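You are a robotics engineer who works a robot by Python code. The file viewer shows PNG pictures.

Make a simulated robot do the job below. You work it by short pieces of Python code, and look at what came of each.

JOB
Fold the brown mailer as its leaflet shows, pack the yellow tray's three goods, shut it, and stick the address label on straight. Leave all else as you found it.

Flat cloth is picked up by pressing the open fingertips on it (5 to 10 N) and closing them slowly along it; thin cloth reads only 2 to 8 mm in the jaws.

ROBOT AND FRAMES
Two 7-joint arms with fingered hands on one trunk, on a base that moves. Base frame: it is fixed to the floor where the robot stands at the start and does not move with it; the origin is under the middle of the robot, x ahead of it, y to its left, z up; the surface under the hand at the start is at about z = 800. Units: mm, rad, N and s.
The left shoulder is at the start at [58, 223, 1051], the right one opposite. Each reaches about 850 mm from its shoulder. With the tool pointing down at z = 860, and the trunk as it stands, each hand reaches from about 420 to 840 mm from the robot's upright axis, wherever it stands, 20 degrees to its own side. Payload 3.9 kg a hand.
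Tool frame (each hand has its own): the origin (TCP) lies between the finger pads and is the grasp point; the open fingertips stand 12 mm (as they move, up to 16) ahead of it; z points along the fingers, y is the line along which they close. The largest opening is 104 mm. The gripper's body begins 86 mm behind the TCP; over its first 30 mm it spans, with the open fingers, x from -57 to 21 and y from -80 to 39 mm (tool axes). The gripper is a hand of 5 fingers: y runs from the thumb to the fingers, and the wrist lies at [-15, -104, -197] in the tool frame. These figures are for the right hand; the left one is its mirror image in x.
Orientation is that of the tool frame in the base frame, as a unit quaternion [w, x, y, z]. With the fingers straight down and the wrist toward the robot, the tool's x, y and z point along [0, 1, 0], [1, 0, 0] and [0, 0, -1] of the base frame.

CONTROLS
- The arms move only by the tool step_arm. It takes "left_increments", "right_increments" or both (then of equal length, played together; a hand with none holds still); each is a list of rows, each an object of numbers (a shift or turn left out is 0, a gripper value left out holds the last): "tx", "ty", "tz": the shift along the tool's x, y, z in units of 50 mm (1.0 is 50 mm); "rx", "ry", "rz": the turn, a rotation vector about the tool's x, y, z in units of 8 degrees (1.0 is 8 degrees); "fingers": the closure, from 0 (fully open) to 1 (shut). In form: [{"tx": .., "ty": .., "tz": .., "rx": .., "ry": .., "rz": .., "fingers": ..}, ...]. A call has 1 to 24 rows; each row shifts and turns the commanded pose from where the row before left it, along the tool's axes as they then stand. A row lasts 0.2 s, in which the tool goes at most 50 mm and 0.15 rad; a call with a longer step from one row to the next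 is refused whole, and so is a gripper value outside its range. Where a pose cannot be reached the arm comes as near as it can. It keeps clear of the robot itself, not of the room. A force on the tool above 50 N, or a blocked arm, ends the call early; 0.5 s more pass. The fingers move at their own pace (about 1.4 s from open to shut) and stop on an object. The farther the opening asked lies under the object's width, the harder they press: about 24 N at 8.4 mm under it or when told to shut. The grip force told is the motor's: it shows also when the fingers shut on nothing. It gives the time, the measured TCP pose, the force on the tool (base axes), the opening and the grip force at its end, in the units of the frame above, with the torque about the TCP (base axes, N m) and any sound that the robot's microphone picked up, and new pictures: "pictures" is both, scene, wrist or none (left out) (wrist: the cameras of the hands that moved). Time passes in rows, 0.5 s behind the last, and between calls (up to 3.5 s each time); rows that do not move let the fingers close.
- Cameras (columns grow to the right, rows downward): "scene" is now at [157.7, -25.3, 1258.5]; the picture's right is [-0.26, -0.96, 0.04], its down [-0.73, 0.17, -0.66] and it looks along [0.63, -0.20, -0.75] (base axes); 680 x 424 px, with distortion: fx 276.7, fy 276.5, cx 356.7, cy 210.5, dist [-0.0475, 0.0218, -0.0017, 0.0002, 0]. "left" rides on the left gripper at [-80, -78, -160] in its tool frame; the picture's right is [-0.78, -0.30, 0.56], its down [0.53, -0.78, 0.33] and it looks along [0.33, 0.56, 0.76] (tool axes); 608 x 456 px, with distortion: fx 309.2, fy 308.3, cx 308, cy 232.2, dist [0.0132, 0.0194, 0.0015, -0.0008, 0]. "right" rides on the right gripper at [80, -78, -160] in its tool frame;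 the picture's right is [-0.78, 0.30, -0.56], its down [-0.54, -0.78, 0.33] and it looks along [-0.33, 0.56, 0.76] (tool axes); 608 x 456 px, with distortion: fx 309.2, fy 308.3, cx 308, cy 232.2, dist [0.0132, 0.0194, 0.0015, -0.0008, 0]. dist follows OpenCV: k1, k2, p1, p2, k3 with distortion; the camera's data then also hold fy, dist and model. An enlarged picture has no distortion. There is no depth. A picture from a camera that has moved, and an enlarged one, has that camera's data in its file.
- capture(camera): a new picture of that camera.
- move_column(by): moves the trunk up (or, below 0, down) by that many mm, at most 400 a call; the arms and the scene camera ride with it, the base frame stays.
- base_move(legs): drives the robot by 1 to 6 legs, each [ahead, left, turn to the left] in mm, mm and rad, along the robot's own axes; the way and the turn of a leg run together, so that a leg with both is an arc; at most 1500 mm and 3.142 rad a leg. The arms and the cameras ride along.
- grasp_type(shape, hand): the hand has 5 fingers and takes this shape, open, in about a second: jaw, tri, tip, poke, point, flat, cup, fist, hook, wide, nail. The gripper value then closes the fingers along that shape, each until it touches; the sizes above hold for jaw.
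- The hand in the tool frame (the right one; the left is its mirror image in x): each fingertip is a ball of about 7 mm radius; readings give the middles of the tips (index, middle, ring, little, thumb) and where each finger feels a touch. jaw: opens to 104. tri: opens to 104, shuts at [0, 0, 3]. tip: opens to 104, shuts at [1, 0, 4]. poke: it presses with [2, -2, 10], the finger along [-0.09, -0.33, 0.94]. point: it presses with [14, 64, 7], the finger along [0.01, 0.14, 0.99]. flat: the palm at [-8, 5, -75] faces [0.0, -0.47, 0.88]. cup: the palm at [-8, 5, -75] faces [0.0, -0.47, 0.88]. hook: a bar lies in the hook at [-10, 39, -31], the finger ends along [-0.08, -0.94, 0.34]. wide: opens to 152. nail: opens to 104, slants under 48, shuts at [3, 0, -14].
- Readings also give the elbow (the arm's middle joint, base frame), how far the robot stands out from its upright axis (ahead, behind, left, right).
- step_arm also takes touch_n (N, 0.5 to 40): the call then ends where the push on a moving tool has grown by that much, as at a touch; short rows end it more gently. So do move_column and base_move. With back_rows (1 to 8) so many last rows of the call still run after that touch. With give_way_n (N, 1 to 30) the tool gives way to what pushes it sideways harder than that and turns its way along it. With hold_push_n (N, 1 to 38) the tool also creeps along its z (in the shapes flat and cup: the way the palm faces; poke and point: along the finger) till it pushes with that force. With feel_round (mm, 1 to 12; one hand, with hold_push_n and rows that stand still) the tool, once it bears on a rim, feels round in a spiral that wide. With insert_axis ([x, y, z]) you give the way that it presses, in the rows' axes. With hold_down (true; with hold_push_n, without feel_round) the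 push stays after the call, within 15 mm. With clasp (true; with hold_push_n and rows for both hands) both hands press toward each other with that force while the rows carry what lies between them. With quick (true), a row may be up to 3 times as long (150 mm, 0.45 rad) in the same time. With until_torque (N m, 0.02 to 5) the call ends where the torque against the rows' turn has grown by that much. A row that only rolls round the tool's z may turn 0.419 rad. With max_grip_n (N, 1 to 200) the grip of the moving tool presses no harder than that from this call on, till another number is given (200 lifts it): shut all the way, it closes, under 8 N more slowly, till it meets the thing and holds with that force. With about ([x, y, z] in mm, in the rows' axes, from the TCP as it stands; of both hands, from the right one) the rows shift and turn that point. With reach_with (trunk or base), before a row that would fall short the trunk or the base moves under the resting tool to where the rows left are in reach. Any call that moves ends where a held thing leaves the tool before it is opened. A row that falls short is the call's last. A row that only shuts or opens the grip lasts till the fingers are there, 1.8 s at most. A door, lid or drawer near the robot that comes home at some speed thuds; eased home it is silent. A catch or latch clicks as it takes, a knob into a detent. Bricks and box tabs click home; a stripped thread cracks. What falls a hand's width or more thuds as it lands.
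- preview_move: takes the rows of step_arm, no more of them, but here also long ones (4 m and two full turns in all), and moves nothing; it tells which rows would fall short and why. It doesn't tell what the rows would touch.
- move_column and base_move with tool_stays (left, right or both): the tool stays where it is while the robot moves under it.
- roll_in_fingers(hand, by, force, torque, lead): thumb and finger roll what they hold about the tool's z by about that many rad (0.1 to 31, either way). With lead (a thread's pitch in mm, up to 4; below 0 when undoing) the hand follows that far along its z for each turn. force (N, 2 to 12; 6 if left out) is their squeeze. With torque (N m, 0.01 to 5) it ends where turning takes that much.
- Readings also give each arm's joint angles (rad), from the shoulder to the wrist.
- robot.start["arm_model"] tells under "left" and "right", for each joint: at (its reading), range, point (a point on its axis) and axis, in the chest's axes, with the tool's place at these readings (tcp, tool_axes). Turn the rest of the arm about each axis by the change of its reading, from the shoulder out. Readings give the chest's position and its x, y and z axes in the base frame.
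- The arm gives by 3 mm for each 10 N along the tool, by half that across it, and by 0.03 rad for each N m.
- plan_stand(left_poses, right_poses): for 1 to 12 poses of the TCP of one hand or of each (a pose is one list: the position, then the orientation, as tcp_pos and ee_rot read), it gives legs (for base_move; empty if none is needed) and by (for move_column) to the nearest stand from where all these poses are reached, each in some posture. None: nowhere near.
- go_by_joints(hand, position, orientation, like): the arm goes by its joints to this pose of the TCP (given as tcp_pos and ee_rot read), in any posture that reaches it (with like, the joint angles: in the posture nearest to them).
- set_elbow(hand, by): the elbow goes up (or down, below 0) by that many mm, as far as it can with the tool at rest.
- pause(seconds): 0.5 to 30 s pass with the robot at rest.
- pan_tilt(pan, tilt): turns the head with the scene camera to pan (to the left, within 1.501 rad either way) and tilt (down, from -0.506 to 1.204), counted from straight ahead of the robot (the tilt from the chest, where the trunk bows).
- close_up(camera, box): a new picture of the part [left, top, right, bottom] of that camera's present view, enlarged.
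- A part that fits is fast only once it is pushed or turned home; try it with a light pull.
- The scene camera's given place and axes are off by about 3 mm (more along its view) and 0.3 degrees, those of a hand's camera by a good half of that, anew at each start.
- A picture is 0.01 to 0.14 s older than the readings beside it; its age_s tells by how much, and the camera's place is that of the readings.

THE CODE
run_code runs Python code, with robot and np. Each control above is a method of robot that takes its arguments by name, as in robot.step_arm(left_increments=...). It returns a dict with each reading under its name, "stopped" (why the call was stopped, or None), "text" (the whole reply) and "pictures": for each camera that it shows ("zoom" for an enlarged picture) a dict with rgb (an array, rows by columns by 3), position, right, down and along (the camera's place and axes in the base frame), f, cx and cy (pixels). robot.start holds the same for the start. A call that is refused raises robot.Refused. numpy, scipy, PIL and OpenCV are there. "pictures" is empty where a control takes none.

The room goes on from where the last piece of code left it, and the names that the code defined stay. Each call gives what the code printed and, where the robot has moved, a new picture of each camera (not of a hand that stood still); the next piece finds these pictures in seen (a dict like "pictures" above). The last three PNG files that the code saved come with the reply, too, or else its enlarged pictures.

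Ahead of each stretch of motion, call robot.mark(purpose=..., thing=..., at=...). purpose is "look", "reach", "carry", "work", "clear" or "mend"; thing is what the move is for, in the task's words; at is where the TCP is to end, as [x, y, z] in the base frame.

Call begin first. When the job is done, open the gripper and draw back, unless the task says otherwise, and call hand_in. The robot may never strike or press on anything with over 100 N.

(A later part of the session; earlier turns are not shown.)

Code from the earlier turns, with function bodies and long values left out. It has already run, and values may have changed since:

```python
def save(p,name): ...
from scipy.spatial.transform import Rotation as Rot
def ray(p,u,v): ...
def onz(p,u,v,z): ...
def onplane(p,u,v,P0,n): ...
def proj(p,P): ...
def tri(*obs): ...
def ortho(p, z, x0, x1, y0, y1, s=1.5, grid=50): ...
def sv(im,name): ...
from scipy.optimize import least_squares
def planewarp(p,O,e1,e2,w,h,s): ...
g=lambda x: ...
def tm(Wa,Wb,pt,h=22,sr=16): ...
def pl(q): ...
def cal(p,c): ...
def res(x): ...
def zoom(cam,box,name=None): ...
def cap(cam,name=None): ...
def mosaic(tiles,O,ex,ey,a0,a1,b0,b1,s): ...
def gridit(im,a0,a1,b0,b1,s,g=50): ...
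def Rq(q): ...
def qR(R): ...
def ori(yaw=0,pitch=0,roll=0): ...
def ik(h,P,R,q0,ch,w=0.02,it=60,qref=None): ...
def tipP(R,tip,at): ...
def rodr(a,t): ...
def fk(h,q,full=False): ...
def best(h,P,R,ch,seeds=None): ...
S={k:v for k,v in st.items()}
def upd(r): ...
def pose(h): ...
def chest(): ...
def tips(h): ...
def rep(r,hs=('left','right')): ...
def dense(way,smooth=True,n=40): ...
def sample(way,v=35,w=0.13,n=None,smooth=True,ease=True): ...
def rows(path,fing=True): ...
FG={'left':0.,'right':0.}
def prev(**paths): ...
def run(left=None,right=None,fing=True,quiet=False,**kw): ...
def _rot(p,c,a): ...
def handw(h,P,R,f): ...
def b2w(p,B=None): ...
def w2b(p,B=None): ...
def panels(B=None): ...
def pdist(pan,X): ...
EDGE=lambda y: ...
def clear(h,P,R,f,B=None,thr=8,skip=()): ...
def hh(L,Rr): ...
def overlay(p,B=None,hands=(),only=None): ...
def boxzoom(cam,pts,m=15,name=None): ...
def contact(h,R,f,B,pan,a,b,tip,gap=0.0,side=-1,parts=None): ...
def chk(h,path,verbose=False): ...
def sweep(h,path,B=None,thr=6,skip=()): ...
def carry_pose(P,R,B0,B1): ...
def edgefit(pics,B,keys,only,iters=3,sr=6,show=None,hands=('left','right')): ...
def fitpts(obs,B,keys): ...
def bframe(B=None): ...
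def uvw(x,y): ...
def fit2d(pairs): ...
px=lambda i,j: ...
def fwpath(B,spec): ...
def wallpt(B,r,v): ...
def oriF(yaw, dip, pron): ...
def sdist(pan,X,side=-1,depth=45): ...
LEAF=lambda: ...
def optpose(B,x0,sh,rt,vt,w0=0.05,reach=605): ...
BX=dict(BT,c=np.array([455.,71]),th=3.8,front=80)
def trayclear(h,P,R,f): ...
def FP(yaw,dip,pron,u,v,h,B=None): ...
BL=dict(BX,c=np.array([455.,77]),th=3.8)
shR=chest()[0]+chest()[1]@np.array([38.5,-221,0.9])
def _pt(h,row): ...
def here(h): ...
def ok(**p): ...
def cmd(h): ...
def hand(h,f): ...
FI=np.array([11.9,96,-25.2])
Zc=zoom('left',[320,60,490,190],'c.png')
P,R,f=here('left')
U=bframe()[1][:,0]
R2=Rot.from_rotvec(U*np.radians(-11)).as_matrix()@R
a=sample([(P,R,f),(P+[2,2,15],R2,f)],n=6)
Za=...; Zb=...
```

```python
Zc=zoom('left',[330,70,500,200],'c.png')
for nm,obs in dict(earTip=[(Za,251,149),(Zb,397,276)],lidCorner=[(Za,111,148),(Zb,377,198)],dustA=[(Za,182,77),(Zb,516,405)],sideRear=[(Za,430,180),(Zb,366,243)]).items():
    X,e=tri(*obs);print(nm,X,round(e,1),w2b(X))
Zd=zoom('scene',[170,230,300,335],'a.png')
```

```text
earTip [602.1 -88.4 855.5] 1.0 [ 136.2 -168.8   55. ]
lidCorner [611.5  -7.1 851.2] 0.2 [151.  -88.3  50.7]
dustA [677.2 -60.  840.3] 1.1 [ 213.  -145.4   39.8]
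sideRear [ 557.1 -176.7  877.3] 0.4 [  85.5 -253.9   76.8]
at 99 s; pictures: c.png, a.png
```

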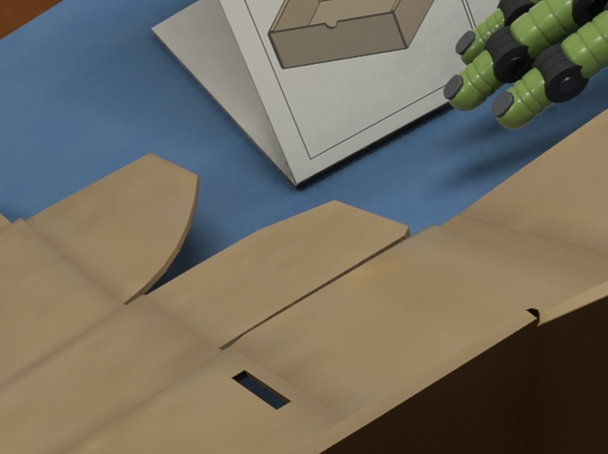

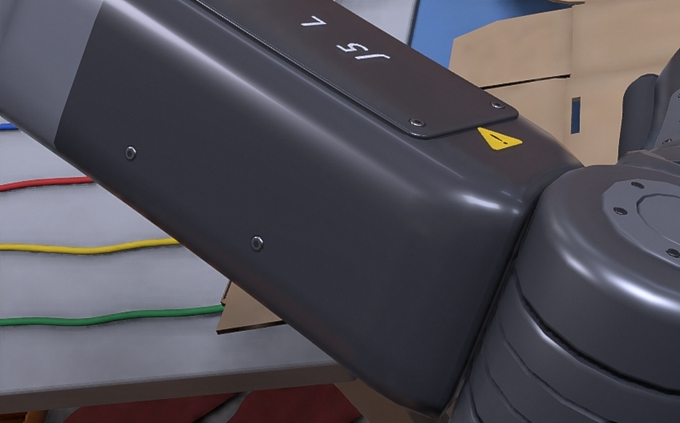

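```python
def trayclear(h,P,R,f):
    X,r,nm=handw(h,P,R,f);o=[]
    for lo,hi in[([455,-665,790.],[650,-343,816.]),([470,-490,790.],[525,-368,832.]),([470,-620,790.],[630,-420,824.])]:
        d=np.linalg.norm(np.maximum(np.maximum(np.array(lo)-X,X-np.array(hi)),0),axis=1)-r;o.append((round(float(d.min())),str(nm[d.argmin()])))
    return min(o)
way=[FP(72,21,0,139,-212,22,BL),FP(73,18,0,139,-170,14,BL),FP(75,16,0,140,-125,13,BL),FP(77,15,0,141,-84,13,BL)]
for P,R,f in way:
    X,r,nm=handw('right',P,R,-1);m=(X[:,1]+r>-92)&(X[:,0]<610);m2=(X[:,1]+r>-52)&(X[:,0]>610)
    print('reach',round(np.linalg.norm(P+R@[-15,-104,-197]-shR)),trayclear('right',P,R,-1),clear('right',P,R,-1,BL,thr=30,skip=['back','lid','ebr','dr','floor']),(X[m,2]+r[m]).max().round() if m.any() else '-',(X[m2,2]+r[m2]).max().round() if m2.any() else '-')
P,R,f=here('right')
b=sample([(P,R,0.)]+[(p,r_,0.) for p,r_,_ in way],v=18);chk('right',b);print(len(b),ok(right=b))
```

```text
reach 616 (32, 'wrist') {'ir': (28.7, 'thumb'), 'table': (13.2, 'middle'), 'leaflet': (20.6, 'little')} - -
reach 614 (25, 'wrist') {'orr': (21.3, 'thumb'), 'sr': (21.9, 'thumb'), 'ir': (19.5, 'thumb'), 'table': (5.8, 'middle'), 'leaflet': (17.7, 'little')} 829.0 -
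reach 612 (33, 'wrist') {'orr': (15.9, 'thumb'), 'sr': (19.1, 'thumb'), 'ir': (18.5, 'thumb'), 'table': (3.7, 'thumb'), 'leaflet': (28.0, 'little')} 839.0 830.0
reach 612 (58, 'wrist') {'orr': (16.9, 'thumb'), 'sr': (20.4, 'thumb'), 'ir': (20.9, 'thumb'), 'table': (1.8, 'thumb')} 848.0 841.0
right margin (np.float64(0.42), 0, [1.04, 0.64, -1.08, 0.46, 2.26, -1.37, -1.85]) bad [] end [0.8, 0.37, -0.59, 0.64, 1.82, -1.28, -1.74]
13 True
at 99 s; pictures: scene
```

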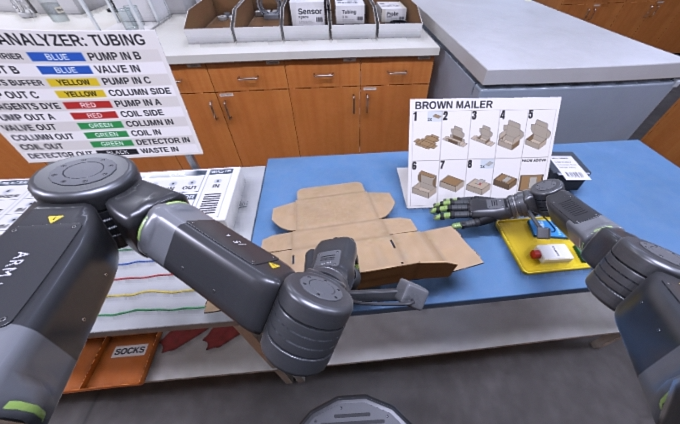

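```python
robot.mark(purpose='reach',thing='back wall of the brown mailer',at=list(b[-1][0]))
r=run(right=b,fing=False);print(tips('right'))
zs=boxzoom('scene',b2w([[-100,290,100],[-100,-290,100],[370,280,0],[370,-280,0]]),5,'a.png')
```

```text
t 102.0 stopped: None
left [375.1  68.  966.7] F [0.4, -0.5, -1.1] M [-0.01, -0.04, -0.01] w 0.0 q [1.52, 0.29, -1.72, 2.44, 0.61, -1.84, 2.15]
right [601.8 -74.4 748.9] F [0.4, -0.4, 0.3] M [0.02, 0.01, 0.0] w 0.2 q [0.94, 0.48, -1.18, 0.67, 2.38, -1.12, -1.83]
  | left_touch: [[-5.3, -0.6, 3.2], [10.5, -2.6, 4.1], [26.7, -3.2, -0.7], -, [1.5, -3.6, 3.5]]
  | right joints allow a turn about the tool's z of: [1.396, -0.175]
[[601.7   1.8 813.6]
 [624.7   9.  812.8]
 [646.7  -2.7 814. ]
 [663.8 -32.6 811.4]
 [565.8 -38.3 816. ]]
at 102 s; pictures: scene, right, a.png
```

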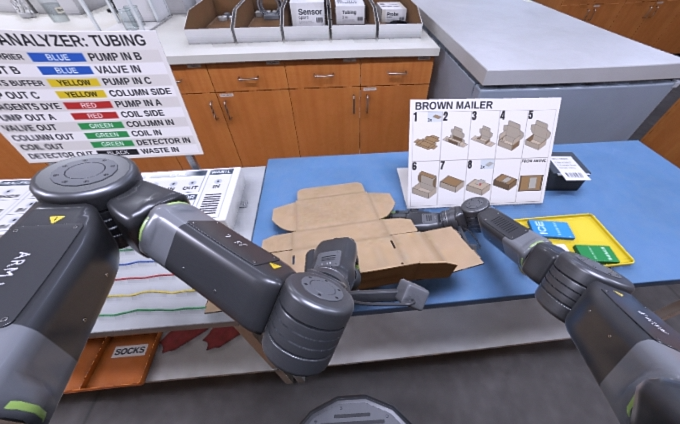

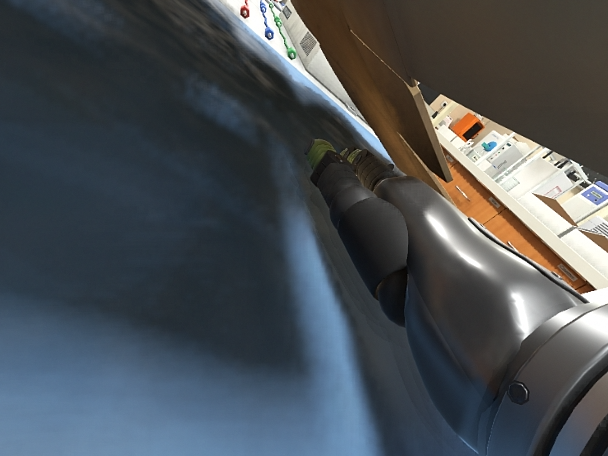

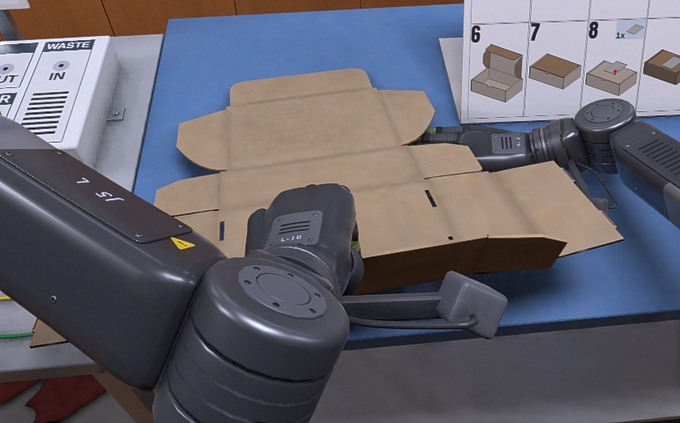

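```python
P,R,f=here('left');R2=Rot.from_euler('z',-4,degrees=True).as_matrix()@R
n=10
a=sample([(P,R,f),(np.array([369,59,915.]),R2,f),(np.array([366,59,853.]),R2,f)],n=n)
P,R,f=here('right');b=sample([(P,R,f),(P+[0,-17,1],R,f),(P+[0,-18,2],R,f)],n=n)
if ok(left=a,right=b):
    robot.mark(purpose='carry',thing='brown mailer',at=list(a[-1][0]))
    r=run(left=a,right=b,fing=False)
    BX.update(c=np.array([452.,66]),th=3.4)
    zs=boxzoom('scene',b2w([[-100,290,100],[-100,-290,100],[370,280,0],[370,-280,0]]),5);sv(overlay(zs,dict(BX,back=15)),'a.png')
```

```text
t 104.5 stopped: None
left [366.   58.8 853.1] F [-0.5, 0.3, 0.8] M [-0.05, -0.06, 0.01] w 0.0 q [1.33, 0.27, -2.03, 2.3, 0.24, -1.68, 2.2]
right [601.2 -91.6 750.3] F [1.0, 0.7, -0.7] M [-0.03, -0.01, -0.02] w 96.0 q [0.94, 0.5, -1.16, 0.64, 2.38, -1.16, -1.85]
  | left_touch: [[-5.1, -0.1, 4.8], [9.8, -2.4, 4.3], [27.8, -4.0, 0.7], -, [1.0, -3.9, 1.9]]
  | right_touch: [[12.9, 70.7, -60.3], -, -, -, -]
  | left joints allow a turn about the tool's z of: [4.712, -0.873]
  | right joints allow a turn about the tool's z of: [1.396, -0.175]
at 105 s; pictures: scene, right, left, a.png
```

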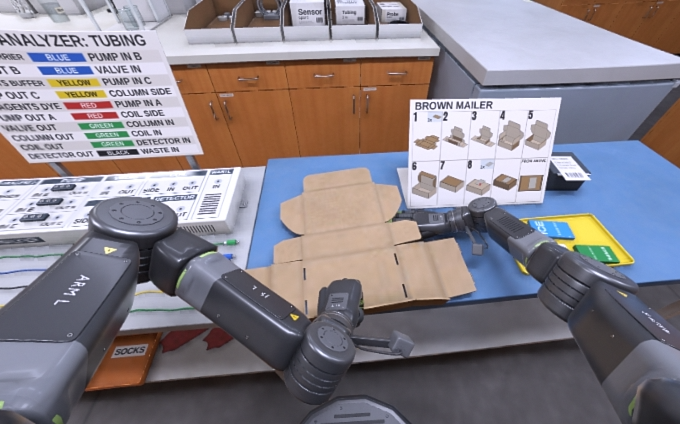

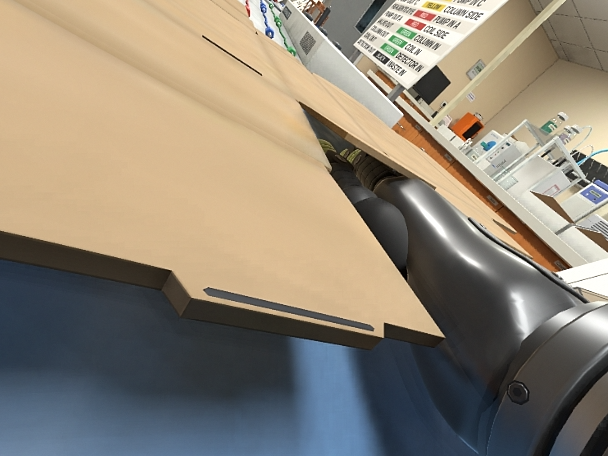

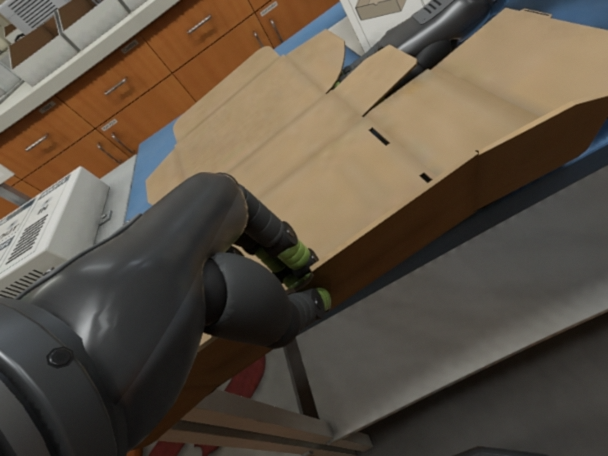

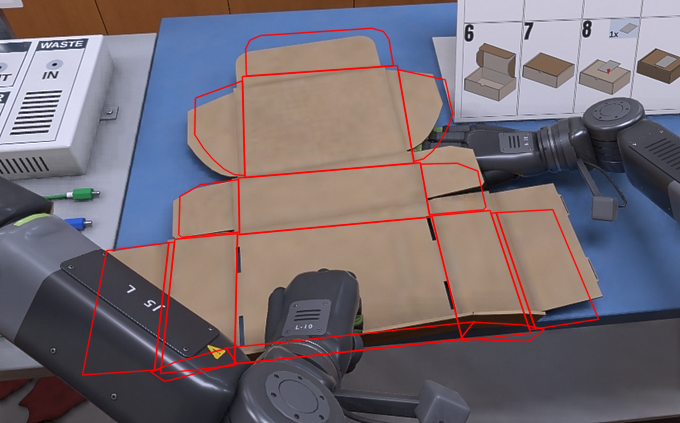

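```python
Za=zoom('scene',[375,195,490,310],'a.png');Zc=zoom('left',[350,0,570,200],'b.png');Zb=cap('right')
Zd=zoom('scene',[215,225,335,330],'c.png')
```

```text
at 105 s; pictures: a.png, b.png, c.png
```

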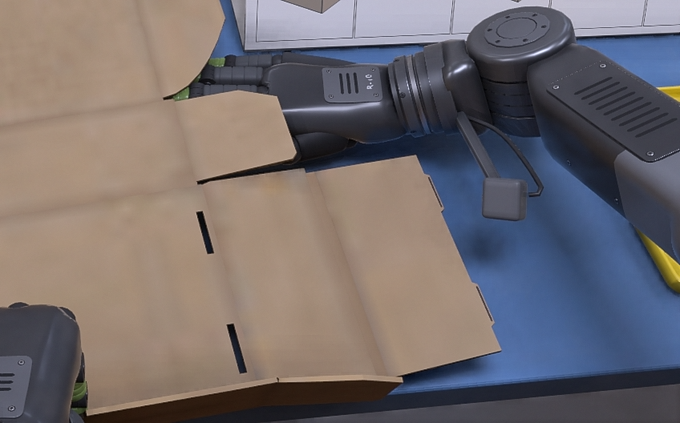

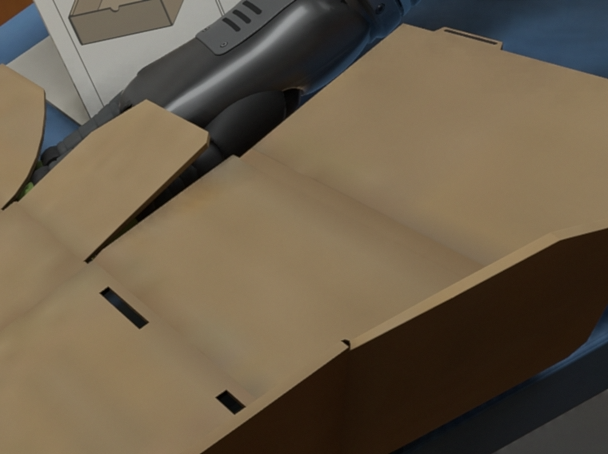

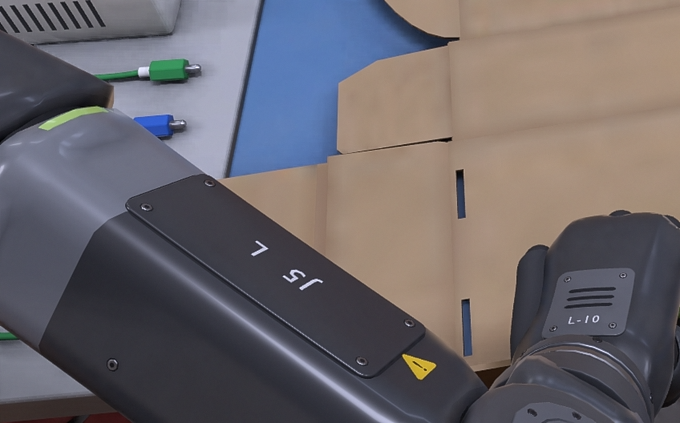

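```python
for nm,obs in dict(sideRear=[(Za,416,155),(Zc,404,24),(Zb,445,337)],outerRear=[(Za,304,169),(Zc,232,155)],slotFar=[(Za,196.5,212),(Zc,100,292)],slotNear=[(Za,227,324),(Zc,216,396)],earLow=[(Za,298,158),(Zc,208,132)],frontTopR=[(Za,278,379),(Zc,345,341)]).items():
    X,e=tri(*obs);print(nm,X,round(e,1),w2b(X))
for z in(803,812): print(w2b(onz(Zd,463,170,z)),w2b(onz(Zd,468,299,z)),w2b(onz(Zd,328,157,z)))
X,r_,nm=handw('right',*pose('right'),-1);Xb=w2b(X);m=Xb[:,1]+r_>-272
print('nearest u of right hand beside the side panel',(Xb[m,0]-r_[m]).min())
```

```text
sideRear [ 548.3 -192.1  841.5] 0.8 [  80.8 -263.4   41. ]
outerRear [ 546.7 -114.7  833. ] 0.4 [  83.9 -186.    32.5]
slotFar [519.  -36.7 827.2] 1.0 [  60.8 -106.5   26.7]
slotNear [438.7 -45.2 821. ] 1.0 [ -19.8 -110.2   20.5]
earLow [ 544.6 -106.5  849.3] 0.1 [  82.2 -177.7   48.8]
frontTopR [370.9 -52.6 888.2] 0.7 [ -88.  -113.6   87.7]
[ 57.3 114.3   2.5] [-27.4 110.2   2.5] [ 75.7 198.6   2.5]
[ 51.8 113.1  11.5] [-31.7 109.   11.5] [ 69.9 196.1  11.5]
nearest u of right hand beside the side panel 7.426658349880075
at 105 s; pictures: none, as the robot has not moved
```

```python
BX.update(c=np.array([453.,67.5]),th=5.7,front=77)
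MIDL=np.array([11,59,4.]);res_=[]
for yaw in(-30,-15,0):
  for pitch in(0,5,10):
    for roll in(-10,):
      for u in(-35,-25,-15):
        R=ori(BX['th']+yaw,pitch,roll);P=b2w([u,0,9.5])-R@MIDL
        X,r_,nm=handw('left',P,R,0.);pn=panels(dict(BX,back=133,lid=6,front=88))
        dl=min((sdist(pn[k],X,1)-r_).min() for k in('back','lid','tuck','dl','dr'));df=[(pdist(panels(dict(BX,front=a))['front'],X)-r_).min() for a in(77,83,88)]
        q,ep,er,mg,el=ik('left',P,R,S['left_joint angles'],chest(),it=25)
        print(yaw,pitch,roll,u,'lid',round(dl),'front',np.round(df),'table',clear('left',P,R,0.,thr=50).get('table'),'thumb',w2b(P+R@[0,-60,2]),'mg',round(mg,2))
```

```text
-30 0 -10 -35 lid -31 front [ 4. 11. 11.] table (2.7, 'middle') thumb [-143.3   50.4   13.4] mg 0.28
-30 0 -10 -25 lid -38 front [-4.  2.  7.] table (2.7, 'middle') thumb [-133.3   50.4   13.4] mg 0.3
-30 0 -10 -15 lid -44 front [-11.  -7.  -2.] table (2.7, 'middle') thumb [-123.3   50.4   13.4] mg 0.33
-30 5 -10 -35 lid -11 front [ 7. 11.  5.] table (3.0, 'middle') thumb [-143.2   50.4    3. ] mg 0.26
-30 5 -10 -25 lid -19 front [-3.  4. 11.] table (3.0, 'middle') thumb [-133.2   50.4    3. ] mg 0.29
-30 5 -10 -15 lid -26 front [-13.  -6.   1.] table (3.0, 'middle') thumb [-123.2   50.4    3. ] mg 0.31
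-30 10 -10 -35 lid 8 front [ 7.  4. -1.] table (3.0, 'middle') thumb [-142.3   49.9   -7.3] mg 0.26
-30 10 -10 -25 lid 1 front [2. 6. 4.] table (3.0, 'middle') thumb [-132.3   49.9   -7.3] mg 0.28
-30 10 -10 -15 lid -6 front [-8. -1.  5.] table (3.0, 'middle') thumb [-122.3   49.9   -7.3] mg 0.31
-15 0 -10 -35 lid -15 front [12. 14. 10.] table (2.7, 'middle') thumb [-152.7   20.7   13.4] mg 0.3
-15 0 -10 -25 lid -24 front [ 3. 10. 15.] table (2.7, 'middle') thumb [-142.7   20.7   13.4] mg 0.32
-15 0 -10 -15 lid -33 front [-5.  0.  6.] table (2.7, 'middle') thumb [-132.7   20.7   13.4] mg 0.34
-15 5 -10 -35 lid 4 front [10.  7.  4.] table (3.0, 'middle') thumb [-152.5   20.6    3. ] mg 0.29
-15 5 -10 -25 lid -5 front [ 6. 10.  7.] table (3.0, 'middle') thumb [-142.5   20.6    3. ] mg 0.31
-15 5 -10 -15 lid -14 front [-3.  4. 10.] table (3.0, 'middle') thumb [-132.5   20.6    3. ] mg 0.33
-15 10 -10 -35 lid 23 front [ 3. -0. -3.] table (3.0, 'middle') thumb [-151.6   20.4   -7.3] mg 0.29
-15 10 -10 -25 lid 14 front [5. 2. 0.] table (3.0, 'middle') thumb [-141.6   20.4   -7.3] mg 0.31
-15 10 -10 -15 lid 6 front [2. 4. 2.] table (3.0, 'middle') thumb [-131.6   20.4   -7.3] mg 0.33
0 0 -10 -35 lid -2 front [13.  8.  3.] table (2.7, 'middle') thumb [-154.   -10.5   13.4] mg 0.31
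0 0 -10 -25 lid -11 front [ 6. 12.  9.] table (2.7, 'middle') thumb [-144.   -10.5   13.4] mg 0.34
0 0 -10 -15 lid -20 front [-3.  3.  9.] table (2.7, 'middle') thumb [-134.   -10.5   13.4] mg 0.37
0 5 -10 -35 lid 17 front [ 6.  1. -4.] table (3.0, 'middle') thumb [-153.9  -10.5    3. ] mg 0.25
0 5 -10 -25 lid 8 front [9. 6. 3.] table (3.0, 'middle') thumb [-143.9  -10.5    3. ] mg 0.28
0 5 -10 -15 lid -1 front [-1.  7.  6.] table (3.0, 'middle') thumb [-133.9  -10.5    3. ] mg 0.31
0 10 -10 -35 lid 32 front [ -0.  -6. -10.] table (3.0, 'middle') thumb [-152.9  -10.5   -7.3] mg 0.21
0 10 -10 -25 lid 25 front [ 2. -1. -4.] table (3.0, 'middle') thumb [-142.9  -10.5   -7.3] mg 0.24
0 10 -10 -15 lid 19 front [ 4.  1. -1.] table (3.0, 'middle') thumb [-132.9  -10.5   -7.3] mg 0.27
at 105 s; pictures: none, as the robot has not moved
```

```python
RH=ori(BX['th']-8,8,-8);PH=b2w([-22,-8,9.5])-RH@MIDL
P,R,f=here('left');n=9
a=sample([(P,R,.7),(P+[0,0,-3],R,.3),(PH+[0,0,28],RH,0.),(PH+[0,0,12],RH,0.)],n=n)
Pr,Rr,_=here('right');b=sample([(Pr,Rr,0.),(Pr+[4,0,0],Rr,0.)],n=n)
if ok(left=a,right=b):
    robot.mark(purpose='work',thing='floor of the brown mailer',at=list(PH))
    ra=rows(a);rb=rows(b,False)
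    r=upd(robot.step_arm(left_increments=ra,right_increments=rb,max_grip_n=200));FG['left']=0.;rep(r);print(w2b(tips('left')))
    P,R,f=here('left')
    r=run(left=sample([(P,R,f),(P+[0,0,-15],R,f)],n=5,ease=False),fing=False,hold_push_n=22,hold_down=True);print(w2b(tips('left')))
    zs=boxzoom('scene',b2w([[-100,290,100],[-100,-290,100],[370,280,0],[370,-280,0]]),5);sv(overlay(zs,dict(BX,back=20)),'a.png')
```

```text
t 108.9 stopped: None
left [371.1  49.4 820. ] F [-0.2, 0.4, 0.0] M [0.0, -0.02, -0.01] w 96.0 q [1.3, 0.22, -2.05, 2.18, 0.25, -1.63, 2.18]
right [605.  -93.2 750. ] F [-0.3, -0.8, -0.6] M [0.02, -0.02, 0.04] w 0.0 q [0.96, 0.47, -1.16, 0.59, 2.38, -1.18, -1.86]
  | left_touch: [-, [14.9, 61.9, 11.2], -, -, -]
  | left joints allow a turn about the tool's z of: [4.538, -1.047]
  | right joints allow a turn about the tool's z of: [1.396, -0.175]
[[ -26.9  -24.7   25.7]
 [ -22.3   -7.6   22.3]
 [ -20.7    8.7   23.2]
 [ -26.9   26.7   37.1]
 [-141.2   -2.    10.6]]
t 110.9 stopped: None
left [373.   46.4 805.9] F [-8.3, 4.6, 24.9] M [0.31, -1.61, 0.35] w 96.0 q [1.25, 0.19, -2.09, 2.13, 0.16, -1.66, 2.19]
right [603.8 -91.5 749. ] F [2.7, -1.9, -7.1] M [-0.2, 0.04, -0.12] w 0.0 q [0.96, 0.47, -1.16, 0.58, 2.38, -1.18, -1.86]
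  | left_still pressing with: 22
  | left_touch: [-, [16.3, 63.8, 10.6], -, -, -]
  | right_touch: [-, [-10.8, 88.3, -48.6], -, -, [46.1, 63.0, -47.3]]
  | left joints allow a turn about the tool's z of: [6.283, -1.047]
[[ -25.6  -27.4   14.8]
 [ -19.5  -10.1   12.9]
 [ -19.6    6.1   12.6]
 [ -25.6   24.9   27.8]
 [-139.1   -5.7   -6.8]]
at 111 s; pictures: scene, right, left, a.png
```

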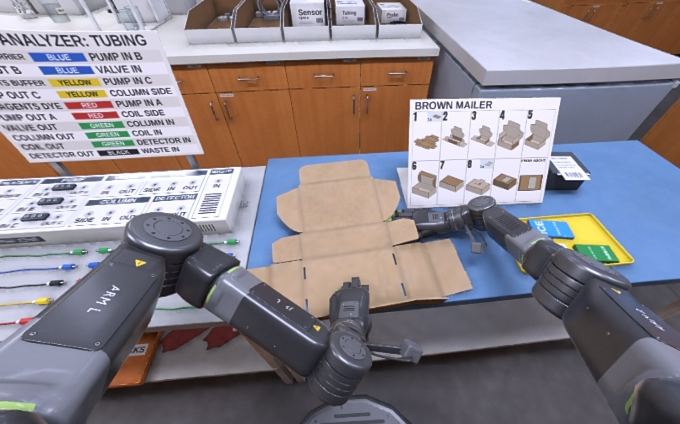

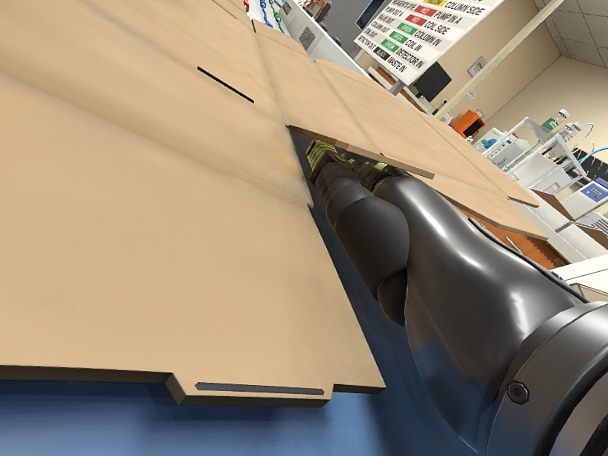

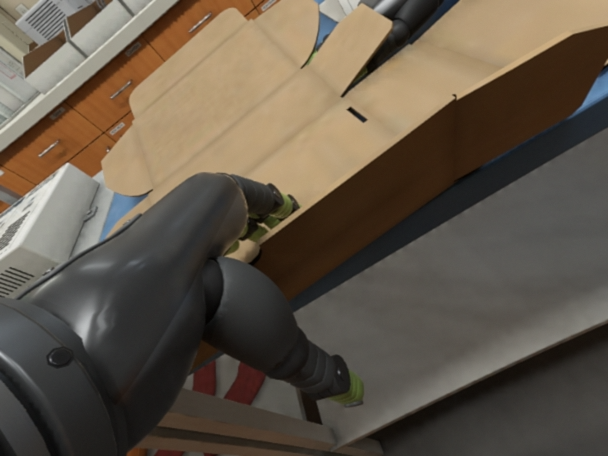

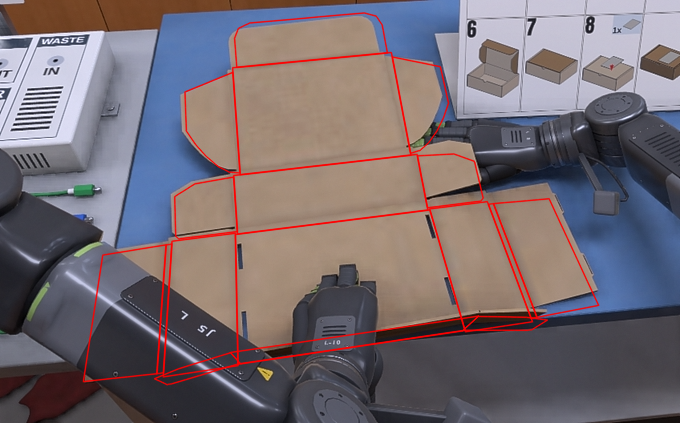

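```python
def optpose(B,x0,sh,rt,vt,w0=0.05,reach=612,pmax=50):
    pn=panels(B);o,ea,eb,n,_=pn['back']
    def mk(x):
        R=oriF(B['th']+x[0],x[1],x[2]);return o+ea*x[3]+eb*x[4]-n*x[5]-R@FI,R
    def res(x):
        P,R=mk(x);X,r,nm=handw('right',P,R,-1);out=[];th=nm=='thumb'
        out.append((np.minimum(sdist(pn['back'],X),sdist(pn['lid'],X))-r)[~th].min()*3)
        out.append(max(0,3-(np.minimum(sdist(pn['back'],X),sdist(pn['ebr'],X))-r)[th].min())*1.5)
        for k,m in(('ebr',1),('dr',1)): out.append(max(0,m-(sdist(pn[k],X)-r).min())*.5)
        for k in('orr','ir','efr'): out.append(max(0,6-(pdist(pn[k],X)-r).min()))
        out.append(max(0,3-(X[:,2]-r-801).min())*3)
        out.append(max(0,20-(pdist(LEAF(),X)-r).min()))
        out.append(max(0,np.linalg.norm(P+R@[-15,-104,-197]-sh)-reach)*.7)
        out+=[(x[3]-rt)*.25,(x[4]-vt)*.4,max(0,x[2]-pmax)]+list((x[:3]-x0[:3])*w0)
        return out
    so=least_squares(res,x0,x_scale=[5,5,5,3,3,1]);return so.x,mk(so.x),so.cost
shR=chest()[0]+chest()[1]@np.array([38.5,-221,0.9])
print(w2b(tips('right')))
for pmax in(50,25):
    x=np.array([76,14,5,66,-88,9.]);sol={};q=np.array(S['right_joint angles']);print('pmax',pmax)
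    for a,rt in[(30,68),(42,68),(55,66),(70,64),(90,60),(110,60),(122,59),(133,58)]:
        B=dict(BX,back=a,lid=0,ebr=12 if a<100 else 0,dr=5);x[3]=rt;x[2]=min(pmax,x[2]+8)
        x,(P,R),c=optpose(B,x.copy(),shR,rt,-90,pmax=pmax);sol[a]=(P,R,x.copy())
        q,ep,er,mg,el=ik('right',P,R,q,chest(),it=25)
        print(a,x,round(c,1),clear('right',P,R,-1,B,thr=2),round(ep),round(mg,2),q.round(1).tolist())
    globals()['sol%d'%pmax]=sol
```

```text
[[ 142.9  -97.6    8. ]
 [ 166.6  -91.4   11.4]
 [ 186.5 -106.1   13. ]
 [ 200.4 -138.    10.3]
 [ 104.6 -132.5   14.3]]
pmax 50
30 [ 73.1  12.5  18.2  74.2 -91.1  19.7] 7.6 {'back': (0.2, 'index'), 'ebr': (-5.3, 'palm'), 'dr': (-1.7, 'middle')} 0 0.57 [0.9, 0.4, -0.8, 0.6, 2.1, -1.2, -2.1]
42 [ 76.5  10.5  27.8  68.9 -89.9  18.5] 1.3 {'back': (0.1, 'index'), 'ebr': (-1.8, 'palm'), 'dr': (-0.2, 'middle')} 0 0.58 [0.8, 0.4, -0.6, 0.6, 1.9, -1.3, -2.3]
55 [ 80.2   8.   38.2  66.  -89.6  16.1] 0.5 {'back': (0.1, 'index'), 'ebr': (-0.9, 'index'), 'dr': (1.9, 'middle')} 0 0.57 [0.8, 0.3, -0.4, 0.6, 1.8, -1.4, -2.4]
70 [ 84.7   9.3  50.   64.  -89.7  13.7] 0.2 {'back': (0.0, 'index'), 'ebr': (-0.1, 'index')} 0 0.43 [0.8, 0.3, -0.4, 0.7, 1.8, -1.4, -2.6]
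90 [ 98.6  17.   50.   60.  -90.1   8.3] 0.3 {'back': (0.0, 'index')} 0 0.36 [0.9, 0.3, -0.5, 0.6, 1.7, -1.6, -2.6]
110 [108.2  22.5  50.   60.  -90.    8.3] 0.2 {'back': (0.0, 'index')} 0 0.31 [1.0, 0.3, -0.7, 0.6, 1.7, -1.7, -2.7]
122 [110.3  23.9  50.   59.  -90.    8.3] 0.0 {'back': (0.0, 'index')} 0 0.32 [1.0, 0.4, -0.7, 0.7, 1.8, -1.6, -2.7]
133 [111.9  25.5  50.   58.  -90.    8.3] 0.0 {'back': (0.0, 'index')} 0 0.33 [1.0, 0.4, -0.8, 0.8, 1.8, -1.6, -2.7]
pmax 25
30 [ 73.1  12.5  18.2  74.2 -91.1  19.7] 7.6 {'back': (0.2, 'index'), 'ebr': (-5.3, 'palm'), 'dr': (-1.7, 'middle')} 0 0.57 [0.9, 0.4, -0.8, 0.6, 2.1, -1.2, -2.1]
42 [ 76.7  11.3  26.2  68.7 -89.5  19. ] 2.9 {'back': (0.3, 'index'), 'ebr': (-1.6, 'palm'), 'dr': (0.5, 'middle')} 0 0.58 [0.8, 0.4, -0.6, 0.6, 1.9, -1.3, -2.2]
55 [ 94.7  35.   28.9  53.9 -89.4  20.4] 25.9 {'back': (0.7, 'index'), 'ebr': (0.2, 'thumb'), 'dr': (-0.9, 'palm')} 0 0.56 [1.1, 0.3, -0.9, 0.6, 1.7, -1.4, -2.2]
70 [108.8  46.2  25.   64.8 -90.   10.7] 0.6 {'back': (1.5, 'index'), 'lid': (0.0, 'index'), 'dr': (-0.3, 'index')} 0 0.47 [1.2, 0.3, -1.0, 0.6, 1.6, -1.5, -2.2]
90 [108.8  46.2  25.   60.  -90.    8.3] 0.0 {'back': (0.0, 'index')} 0 0.51 [1.2, 0.4, -1.1, 0.9, 1.7, -1.5, -2.1]
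110 [108.8  46.2  25.   60.  -90.    8.3] 0.0 {'back': (0.0, 'index')} 0 0.55 [1.2, 0.5, -1.1, 1.0, 1.7, -1.5, -2.0]
122 [108.8  46.2  25.   59.  -90.    8.3] 0.0 {'back': (0.0, 'index')} 0 0.58 [1.2, 0.5, -1.2, 1.1, 1.7, -1.4, -2.0]
133 [108.8  46.2  25.   58.  -90.    8.3] 0.0 {'back': (0.0, 'index')} 0 0.61 [1.1, 0.6, -1.2, 1.1, 1.7, -1.4, -1.9]
at 111 s; pictures: none, as the robot has not moved
```

```python
def bwpose(a,yaw,dip,pron,r_,v,B=None,gap=0):
    B=dict(B or BX,back=a,lid=0);R=oriF(B['th']+yaw,dip,pron);P,who,d=contact('right',R,-1,B,'back',r_,v,FI,gap=gap,parts=['index','middle'])
    print(a,who,round(d,1),clear('right',P,R,-1,dict(B,ebr=5),thr=4),round(np.linalg.norm(P+R@[-15,-104,-197]-shR)));return (P,R,0.)
w1=[(*sol50[a][:2],0.) for a in(30,42,55,70)]+[bwpose(90,100,24,44,60,-88)]
w2=[bwpose(110,107,35,36,60,-86),bwpose(122,108,39,32,59,-85),bwpose(133,108,42,28,58,-85)]
P,R,f=here('right');b=sample([(P,R,0.)]+w1,v=10,w=0.08);print(len(b));chk('right',b+w2)
if ok(right=b):
    robot.mark(purpose='work',thing='back wall of the brown mailer',at=list(w2[-1][0]))
    r=run(right=b,fing=False);print(w2b(tips('right')),w2b(tips('left')))
    zs=boxzoom('scene',b2w([[-100,290,100],[-100,-290,100],[80,280,300],[80,-280,300]]),5);sv(overlay(zs,dict(BX,back=90)),'a.png')
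```

```text
90 index 8.3 {'back': (0.0, 'index'), 'lid': (3.2, 'index'), 'ebr': (-1.8, 'thumb'), 'dr': (3.8, 'index')} 603
110 index 8.3 {'back': (0.0, 'index'), 'ebr': (2.6, 'thumb')} 584
122 index 8.3 {'back': (0.0, 'index')} 569
133 index 8.3 {'back': (0.0, 'index')} 557
19
right margin (np.float64(0.42), 19, [1.0, 0.4, -0.74, 0.91, 1.59, -1.58, -2.26]) bad [] end [0.99, 0.49, -0.87, 1.11, 1.58, -1.53, -2.02]
t 118.0 stopped: None
left [374.7  46.  805.5] F [-4.9, 2.0, 21.4] M [0.22, -1.26, 0.15] w 95.4 q [1.25, 0.2, -2.08, 2.13, 0.17, -1.65, 2.18]
right [630.7 -60.7 839.5] F [4.0, 0.3, -1.5] M [-0.04, 0.03, -0.08] w 96.0 q [1.11, 0.48, -1.14, 0.75, 2.17, -1.37, -2.52]
  | left_still pressing with: 22
  | left_touch: [-, [15.2, 58.9, 12.5], -, -, -]
  | right_touch: [[17.2, 93.4, -46.4], -, -, -, [48.4, 63.6, -49.7]]
  | right joints allow a turn about the tool's z of: [2.269, -0.873]
[[  83.8  -87.3   67.2]
 [  98.4  -66.6   73.3]
 [ 115.2  -65.7   90.7]
 [ 139.2  -80.3  108.4]
 [  81.8 -138.5   57.2]] [[ -24.   -28.4   13.8]
 [ -21.5  -10.7   10.4]
 [ -17.7    5.1   11.6]
 [ -21.6   23.1   27.5]
 [-137.5   -5.8   -6.6]]
at 118 s; pictures: scene, right, a.png
```

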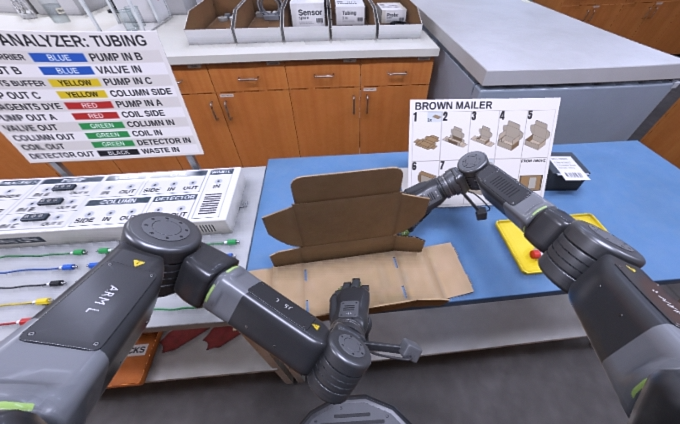

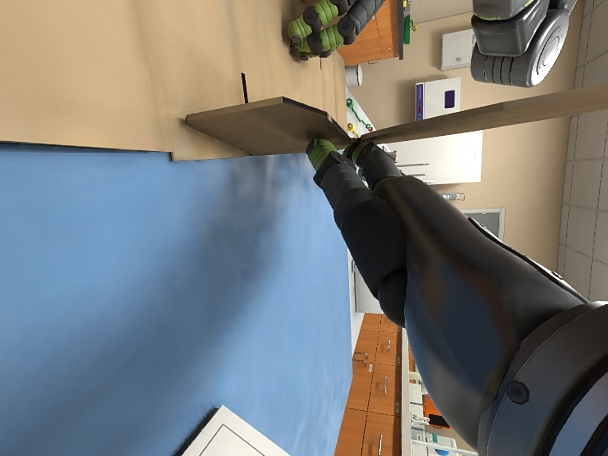

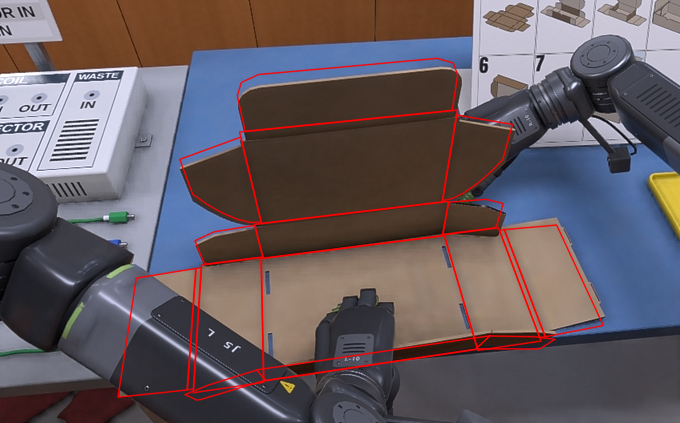

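```python
w2=[bwpose(108,108,35,34,56,-86),bwpose(120,109,40,30,55,-85),bwpose(129,109,43,27,55,-85)]
P,R,f=here('right');b=sample([(P,R,0.)]+w2,v=8,w=0.08);print(len(b))
if ok(right=b):
    r=run(right=b,fing=False);print(w2b(tips('right')),w2b(tips('left')))
    zs=boxzoom('scene',b2w([[-100,290,100],[-100,-290,100],[80,280,300],[80,-280,300],[-130,0,220]]),5);sv(overlay(zs,dict(BX,back=132)),'a.png')
    zr=cap('right');sv(overlay(zr,dict(BX,back=132)),'b.png')
```

```text
108 index 8.3 {'back': (0.0, 'index'), 'ebr': (2.6, 'thumb')} 592
120 index 8.3 {'back': (0.0, 'index')} 575
129 index 8.3 {'back': (0.0, 'index')} 562
9
t 122.9 stopped: None
left [371.8  45.7 809.3] F [-9.5, 1.2, 24.0] M [0.26, -1.53, 0.21] w 96.0 q [1.25, 0.2, -2.08, 2.14, 0.17, -1.66, 2.18]
right [592.2 -69.5 848.1] F [13.4, -2.8, 8.3] M [0.59, 0.84, -0.48] w 96.0 q [1.23, 0.56, -1.34, 1.07, 1.95, -1.33, -2.04]
  | left_still pressing with: 22
  | left_touch: [-, [14.7, 62.1, 10.4], -, -, -]
  | right_touch: [[9.5, 101.8, -22.4], -, -, -, [48.7, 61.6, -45.3]]
  | right joints allow a turn about the tool's z of: [1.222, -1.571]
[[  58.6  -80.3   63.7]
 [  66.1  -60.8   62.5]
 [  85.7  -54.8   75.4]
 [ 114.4  -67.5   90.2]
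 [  45.5 -134.5   76.3]] [[ -27.   -28.4   18.1]
 [ -22.8  -11.8   14.9]
 [ -20.7    5.    15.8]
 [ -24.7   23.1   31.6]
 [-140.3   -5.8   -3.3]]
at 124 s; pictures: scene, right, a.png, b.png
```

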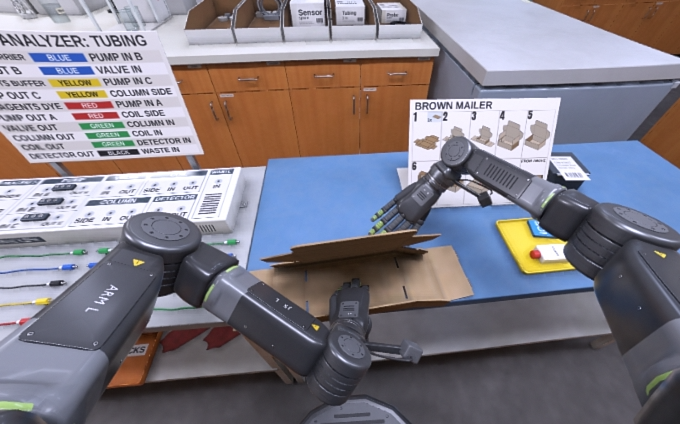

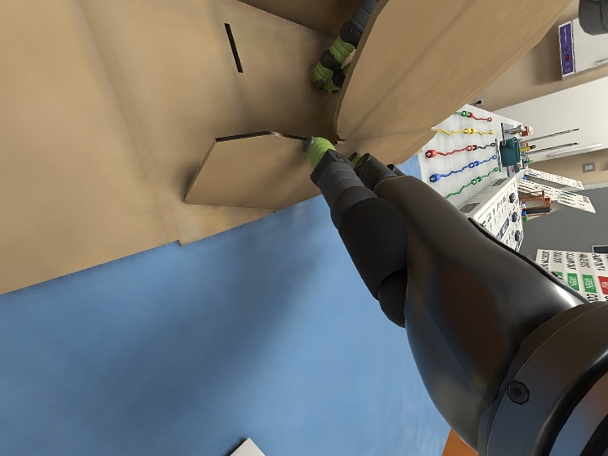

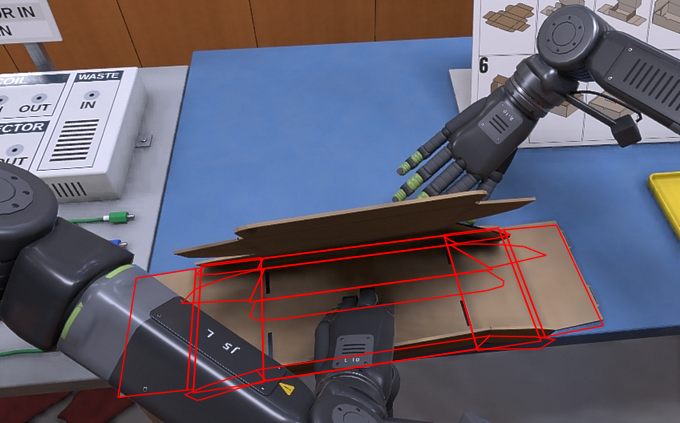

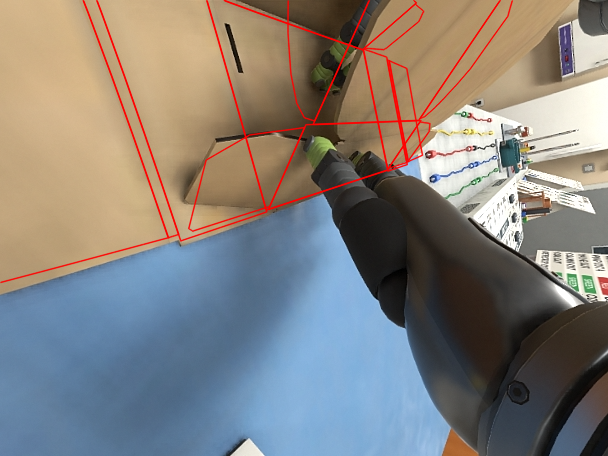

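```python
Zb=zoom('right',[170,60,370,250],'b.png');Zc=cap('left','c.png')
b=fitpts([(zs,'dr',63,-121,0,535,199),(zs,'dl',63,121,0,174,254)],dict(BX,back=117),['back','lid'])
b=fitpts([(zr,'ebr',71.5,-55,-1,217,139),(zr,'ebr',68,-3,-1,185,202),(zr,'ebr',47,-68,-1,273,132)],dict(BX,back=117),['back','ebr'])
```

```text
{'back': np.float64(117.6), 'lid': np.float64(180.0)} res mm [ 2.1  5.   2.9 -5.4]
{'back': np.float64(-69.3), 'ebr': np.float64(-20.5)} res mm [-3.   2.8 -2.6 -3.9 -4.3  4.5]
at 126 s; pictures: b.png, c.png
```

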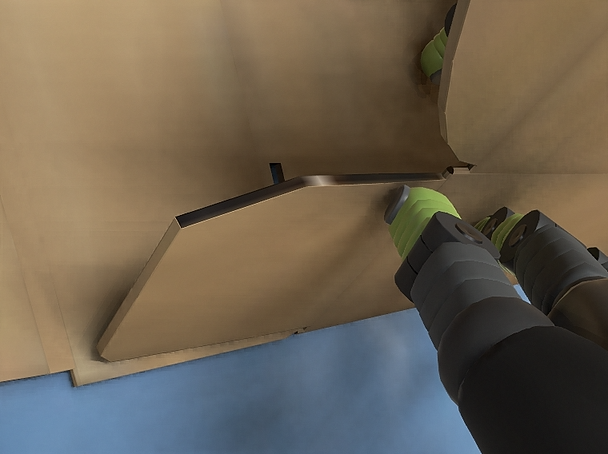

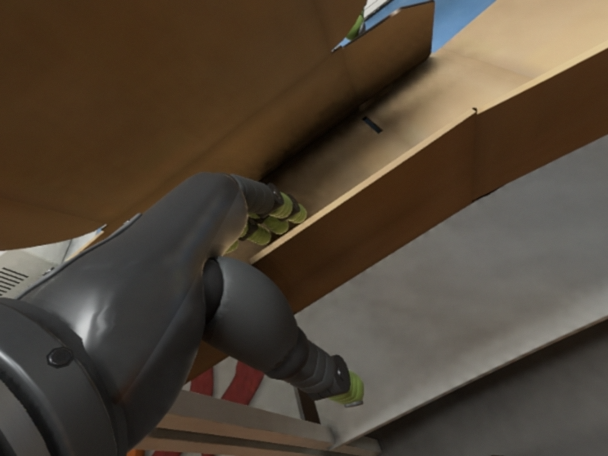

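```python
P,R,f=here('right');tipc=P+R@FI;print(w2b(tipc),w2b(tips('right')[0]))
R2=oriF(BX['th']+124,46,24);t2=tipc+bframe()[1]@[0,0,0]
P2=t2-R2@FI;print('thumb',w2b(P+R@[41,55,-47]),'->',w2b(P2+R2@[41,55,-47]),np.linalg.norm(P2+R2@[-15,-104,-197]-shR),clear('right',P2,R2,-1,dict(BX,back=125),thr=25))
def about(tipv,way,n): 
    pa=sample([(p+r_@tipv,r_,f) for p,r_,f in way],n=n,ease=False);return [(p-r_@tipv,r_,f) for p,r_,f in pa]
b=about(FI,[(P,R,0.),(P2,R2,0.)],5);b=b+[b[-1]]*2
if ok(right=b):
    robot.mark(purpose='mend',thing='back wall of the brown mailer',at=list(P2))
    r=run(right=b,fing=False);print(w2b(tips('right')),w2b(tips('left')))
    zr=cap('right');Zb=zoom('right',[120,30,370,260],'b.png')
```

```text
[ 46.6 -84.6  50.5] [ 58.6 -80.3  63.7]
thumb [  42.5 -137.2   65. ] -> [  54.3 -135.8   68.2] 588.4482495266121 {'back': (-4.4, 'index'), 'lid': (6.9, 'index'), 'ebr': (12.1, 'thumb'), 'dr': (15.3, 'index')}
t 130.1 stopped: None
left [375.1  46.8 804. ] F [-3.9, 2.1, 21.8] M [0.27, -1.45, 0.22] w 96.0 q [1.24, 0.2, -2.08, 2.13, 0.16, -1.65, 2.18]
right [599.6 -51.2 845.1] F [2.7, 0.0, 0.9] M [0.05, 0.09, -0.19] w 0.1 q [1.29, 0.4, -1.39, 0.88, 1.89, -1.49, -2.22]
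  | left_mean force: [-3.66, 2.39, 22.03]
  | left_still pressing with: 22
  | left_touch: [-, [14.5, 61.8, 12.8], -, -, -]
  | right_mean force: [2.27, 1.05, 0.84]
  | right_touch: [[17.1, 103.6, -23.1], -, -, -, -]
  | right joints allow a turn about the tool's z of: [1.396, -1.047]
[[  48.1  -82.6   52. ]
 [  55.9  -58.5   52.4]
 [  73.5  -47.1   64.6]
 [ 103.8  -48.8   81.6]
 [  54.3 -133.2   71.1]] [[ -23.5  -27.3   12.8]
 [ -19.4  -10.7    9.6]
 [ -17.4    6.1   10.6]
 [ -21.5   24.2   26.4]
 [-136.9   -5.3   -8.6]]
at 131 s; pictures: scene, right, left, b.png
```

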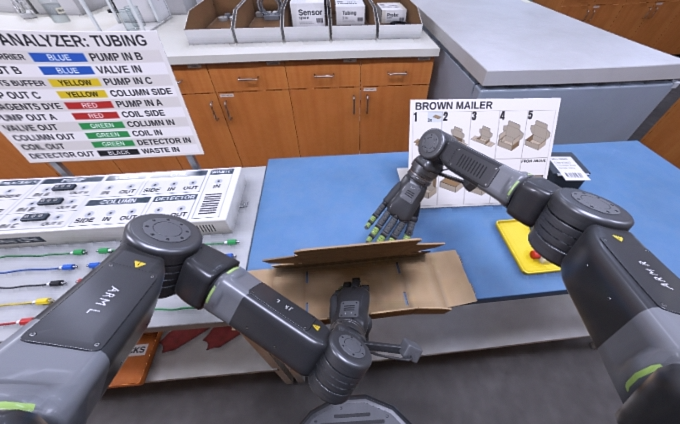

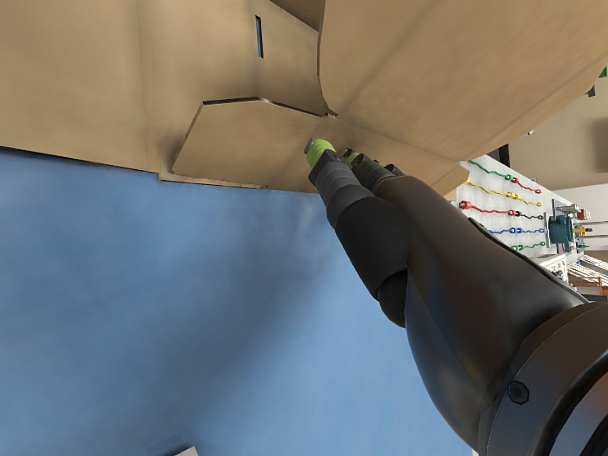

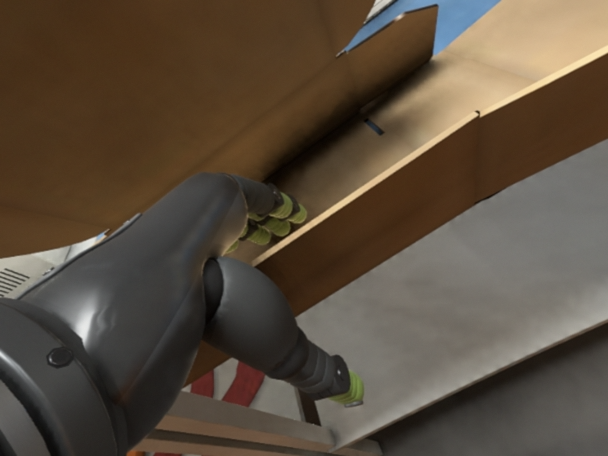

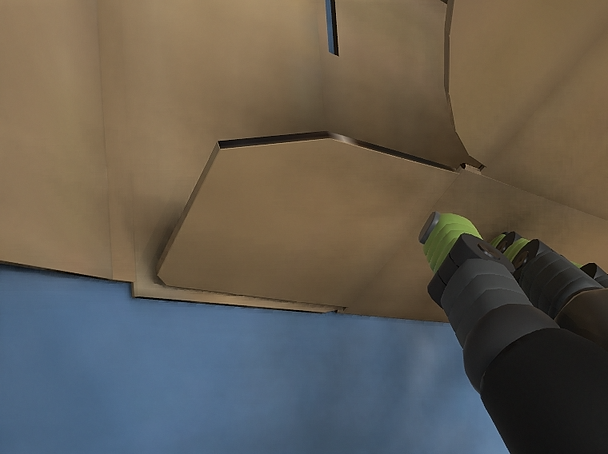

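```python
zs=boxzoom('scene',b2w([[-100,290,100],[-100,-290,100],[80,280,100],[80,-280,100]]),8);sv(overlay(zs,dict(BX,back=122,th=3)),'a.png')
Zc=zoom('left',[300,0,608,230],'b.png')
```

```text
at 133 s; pictures: a.png, b.png
```

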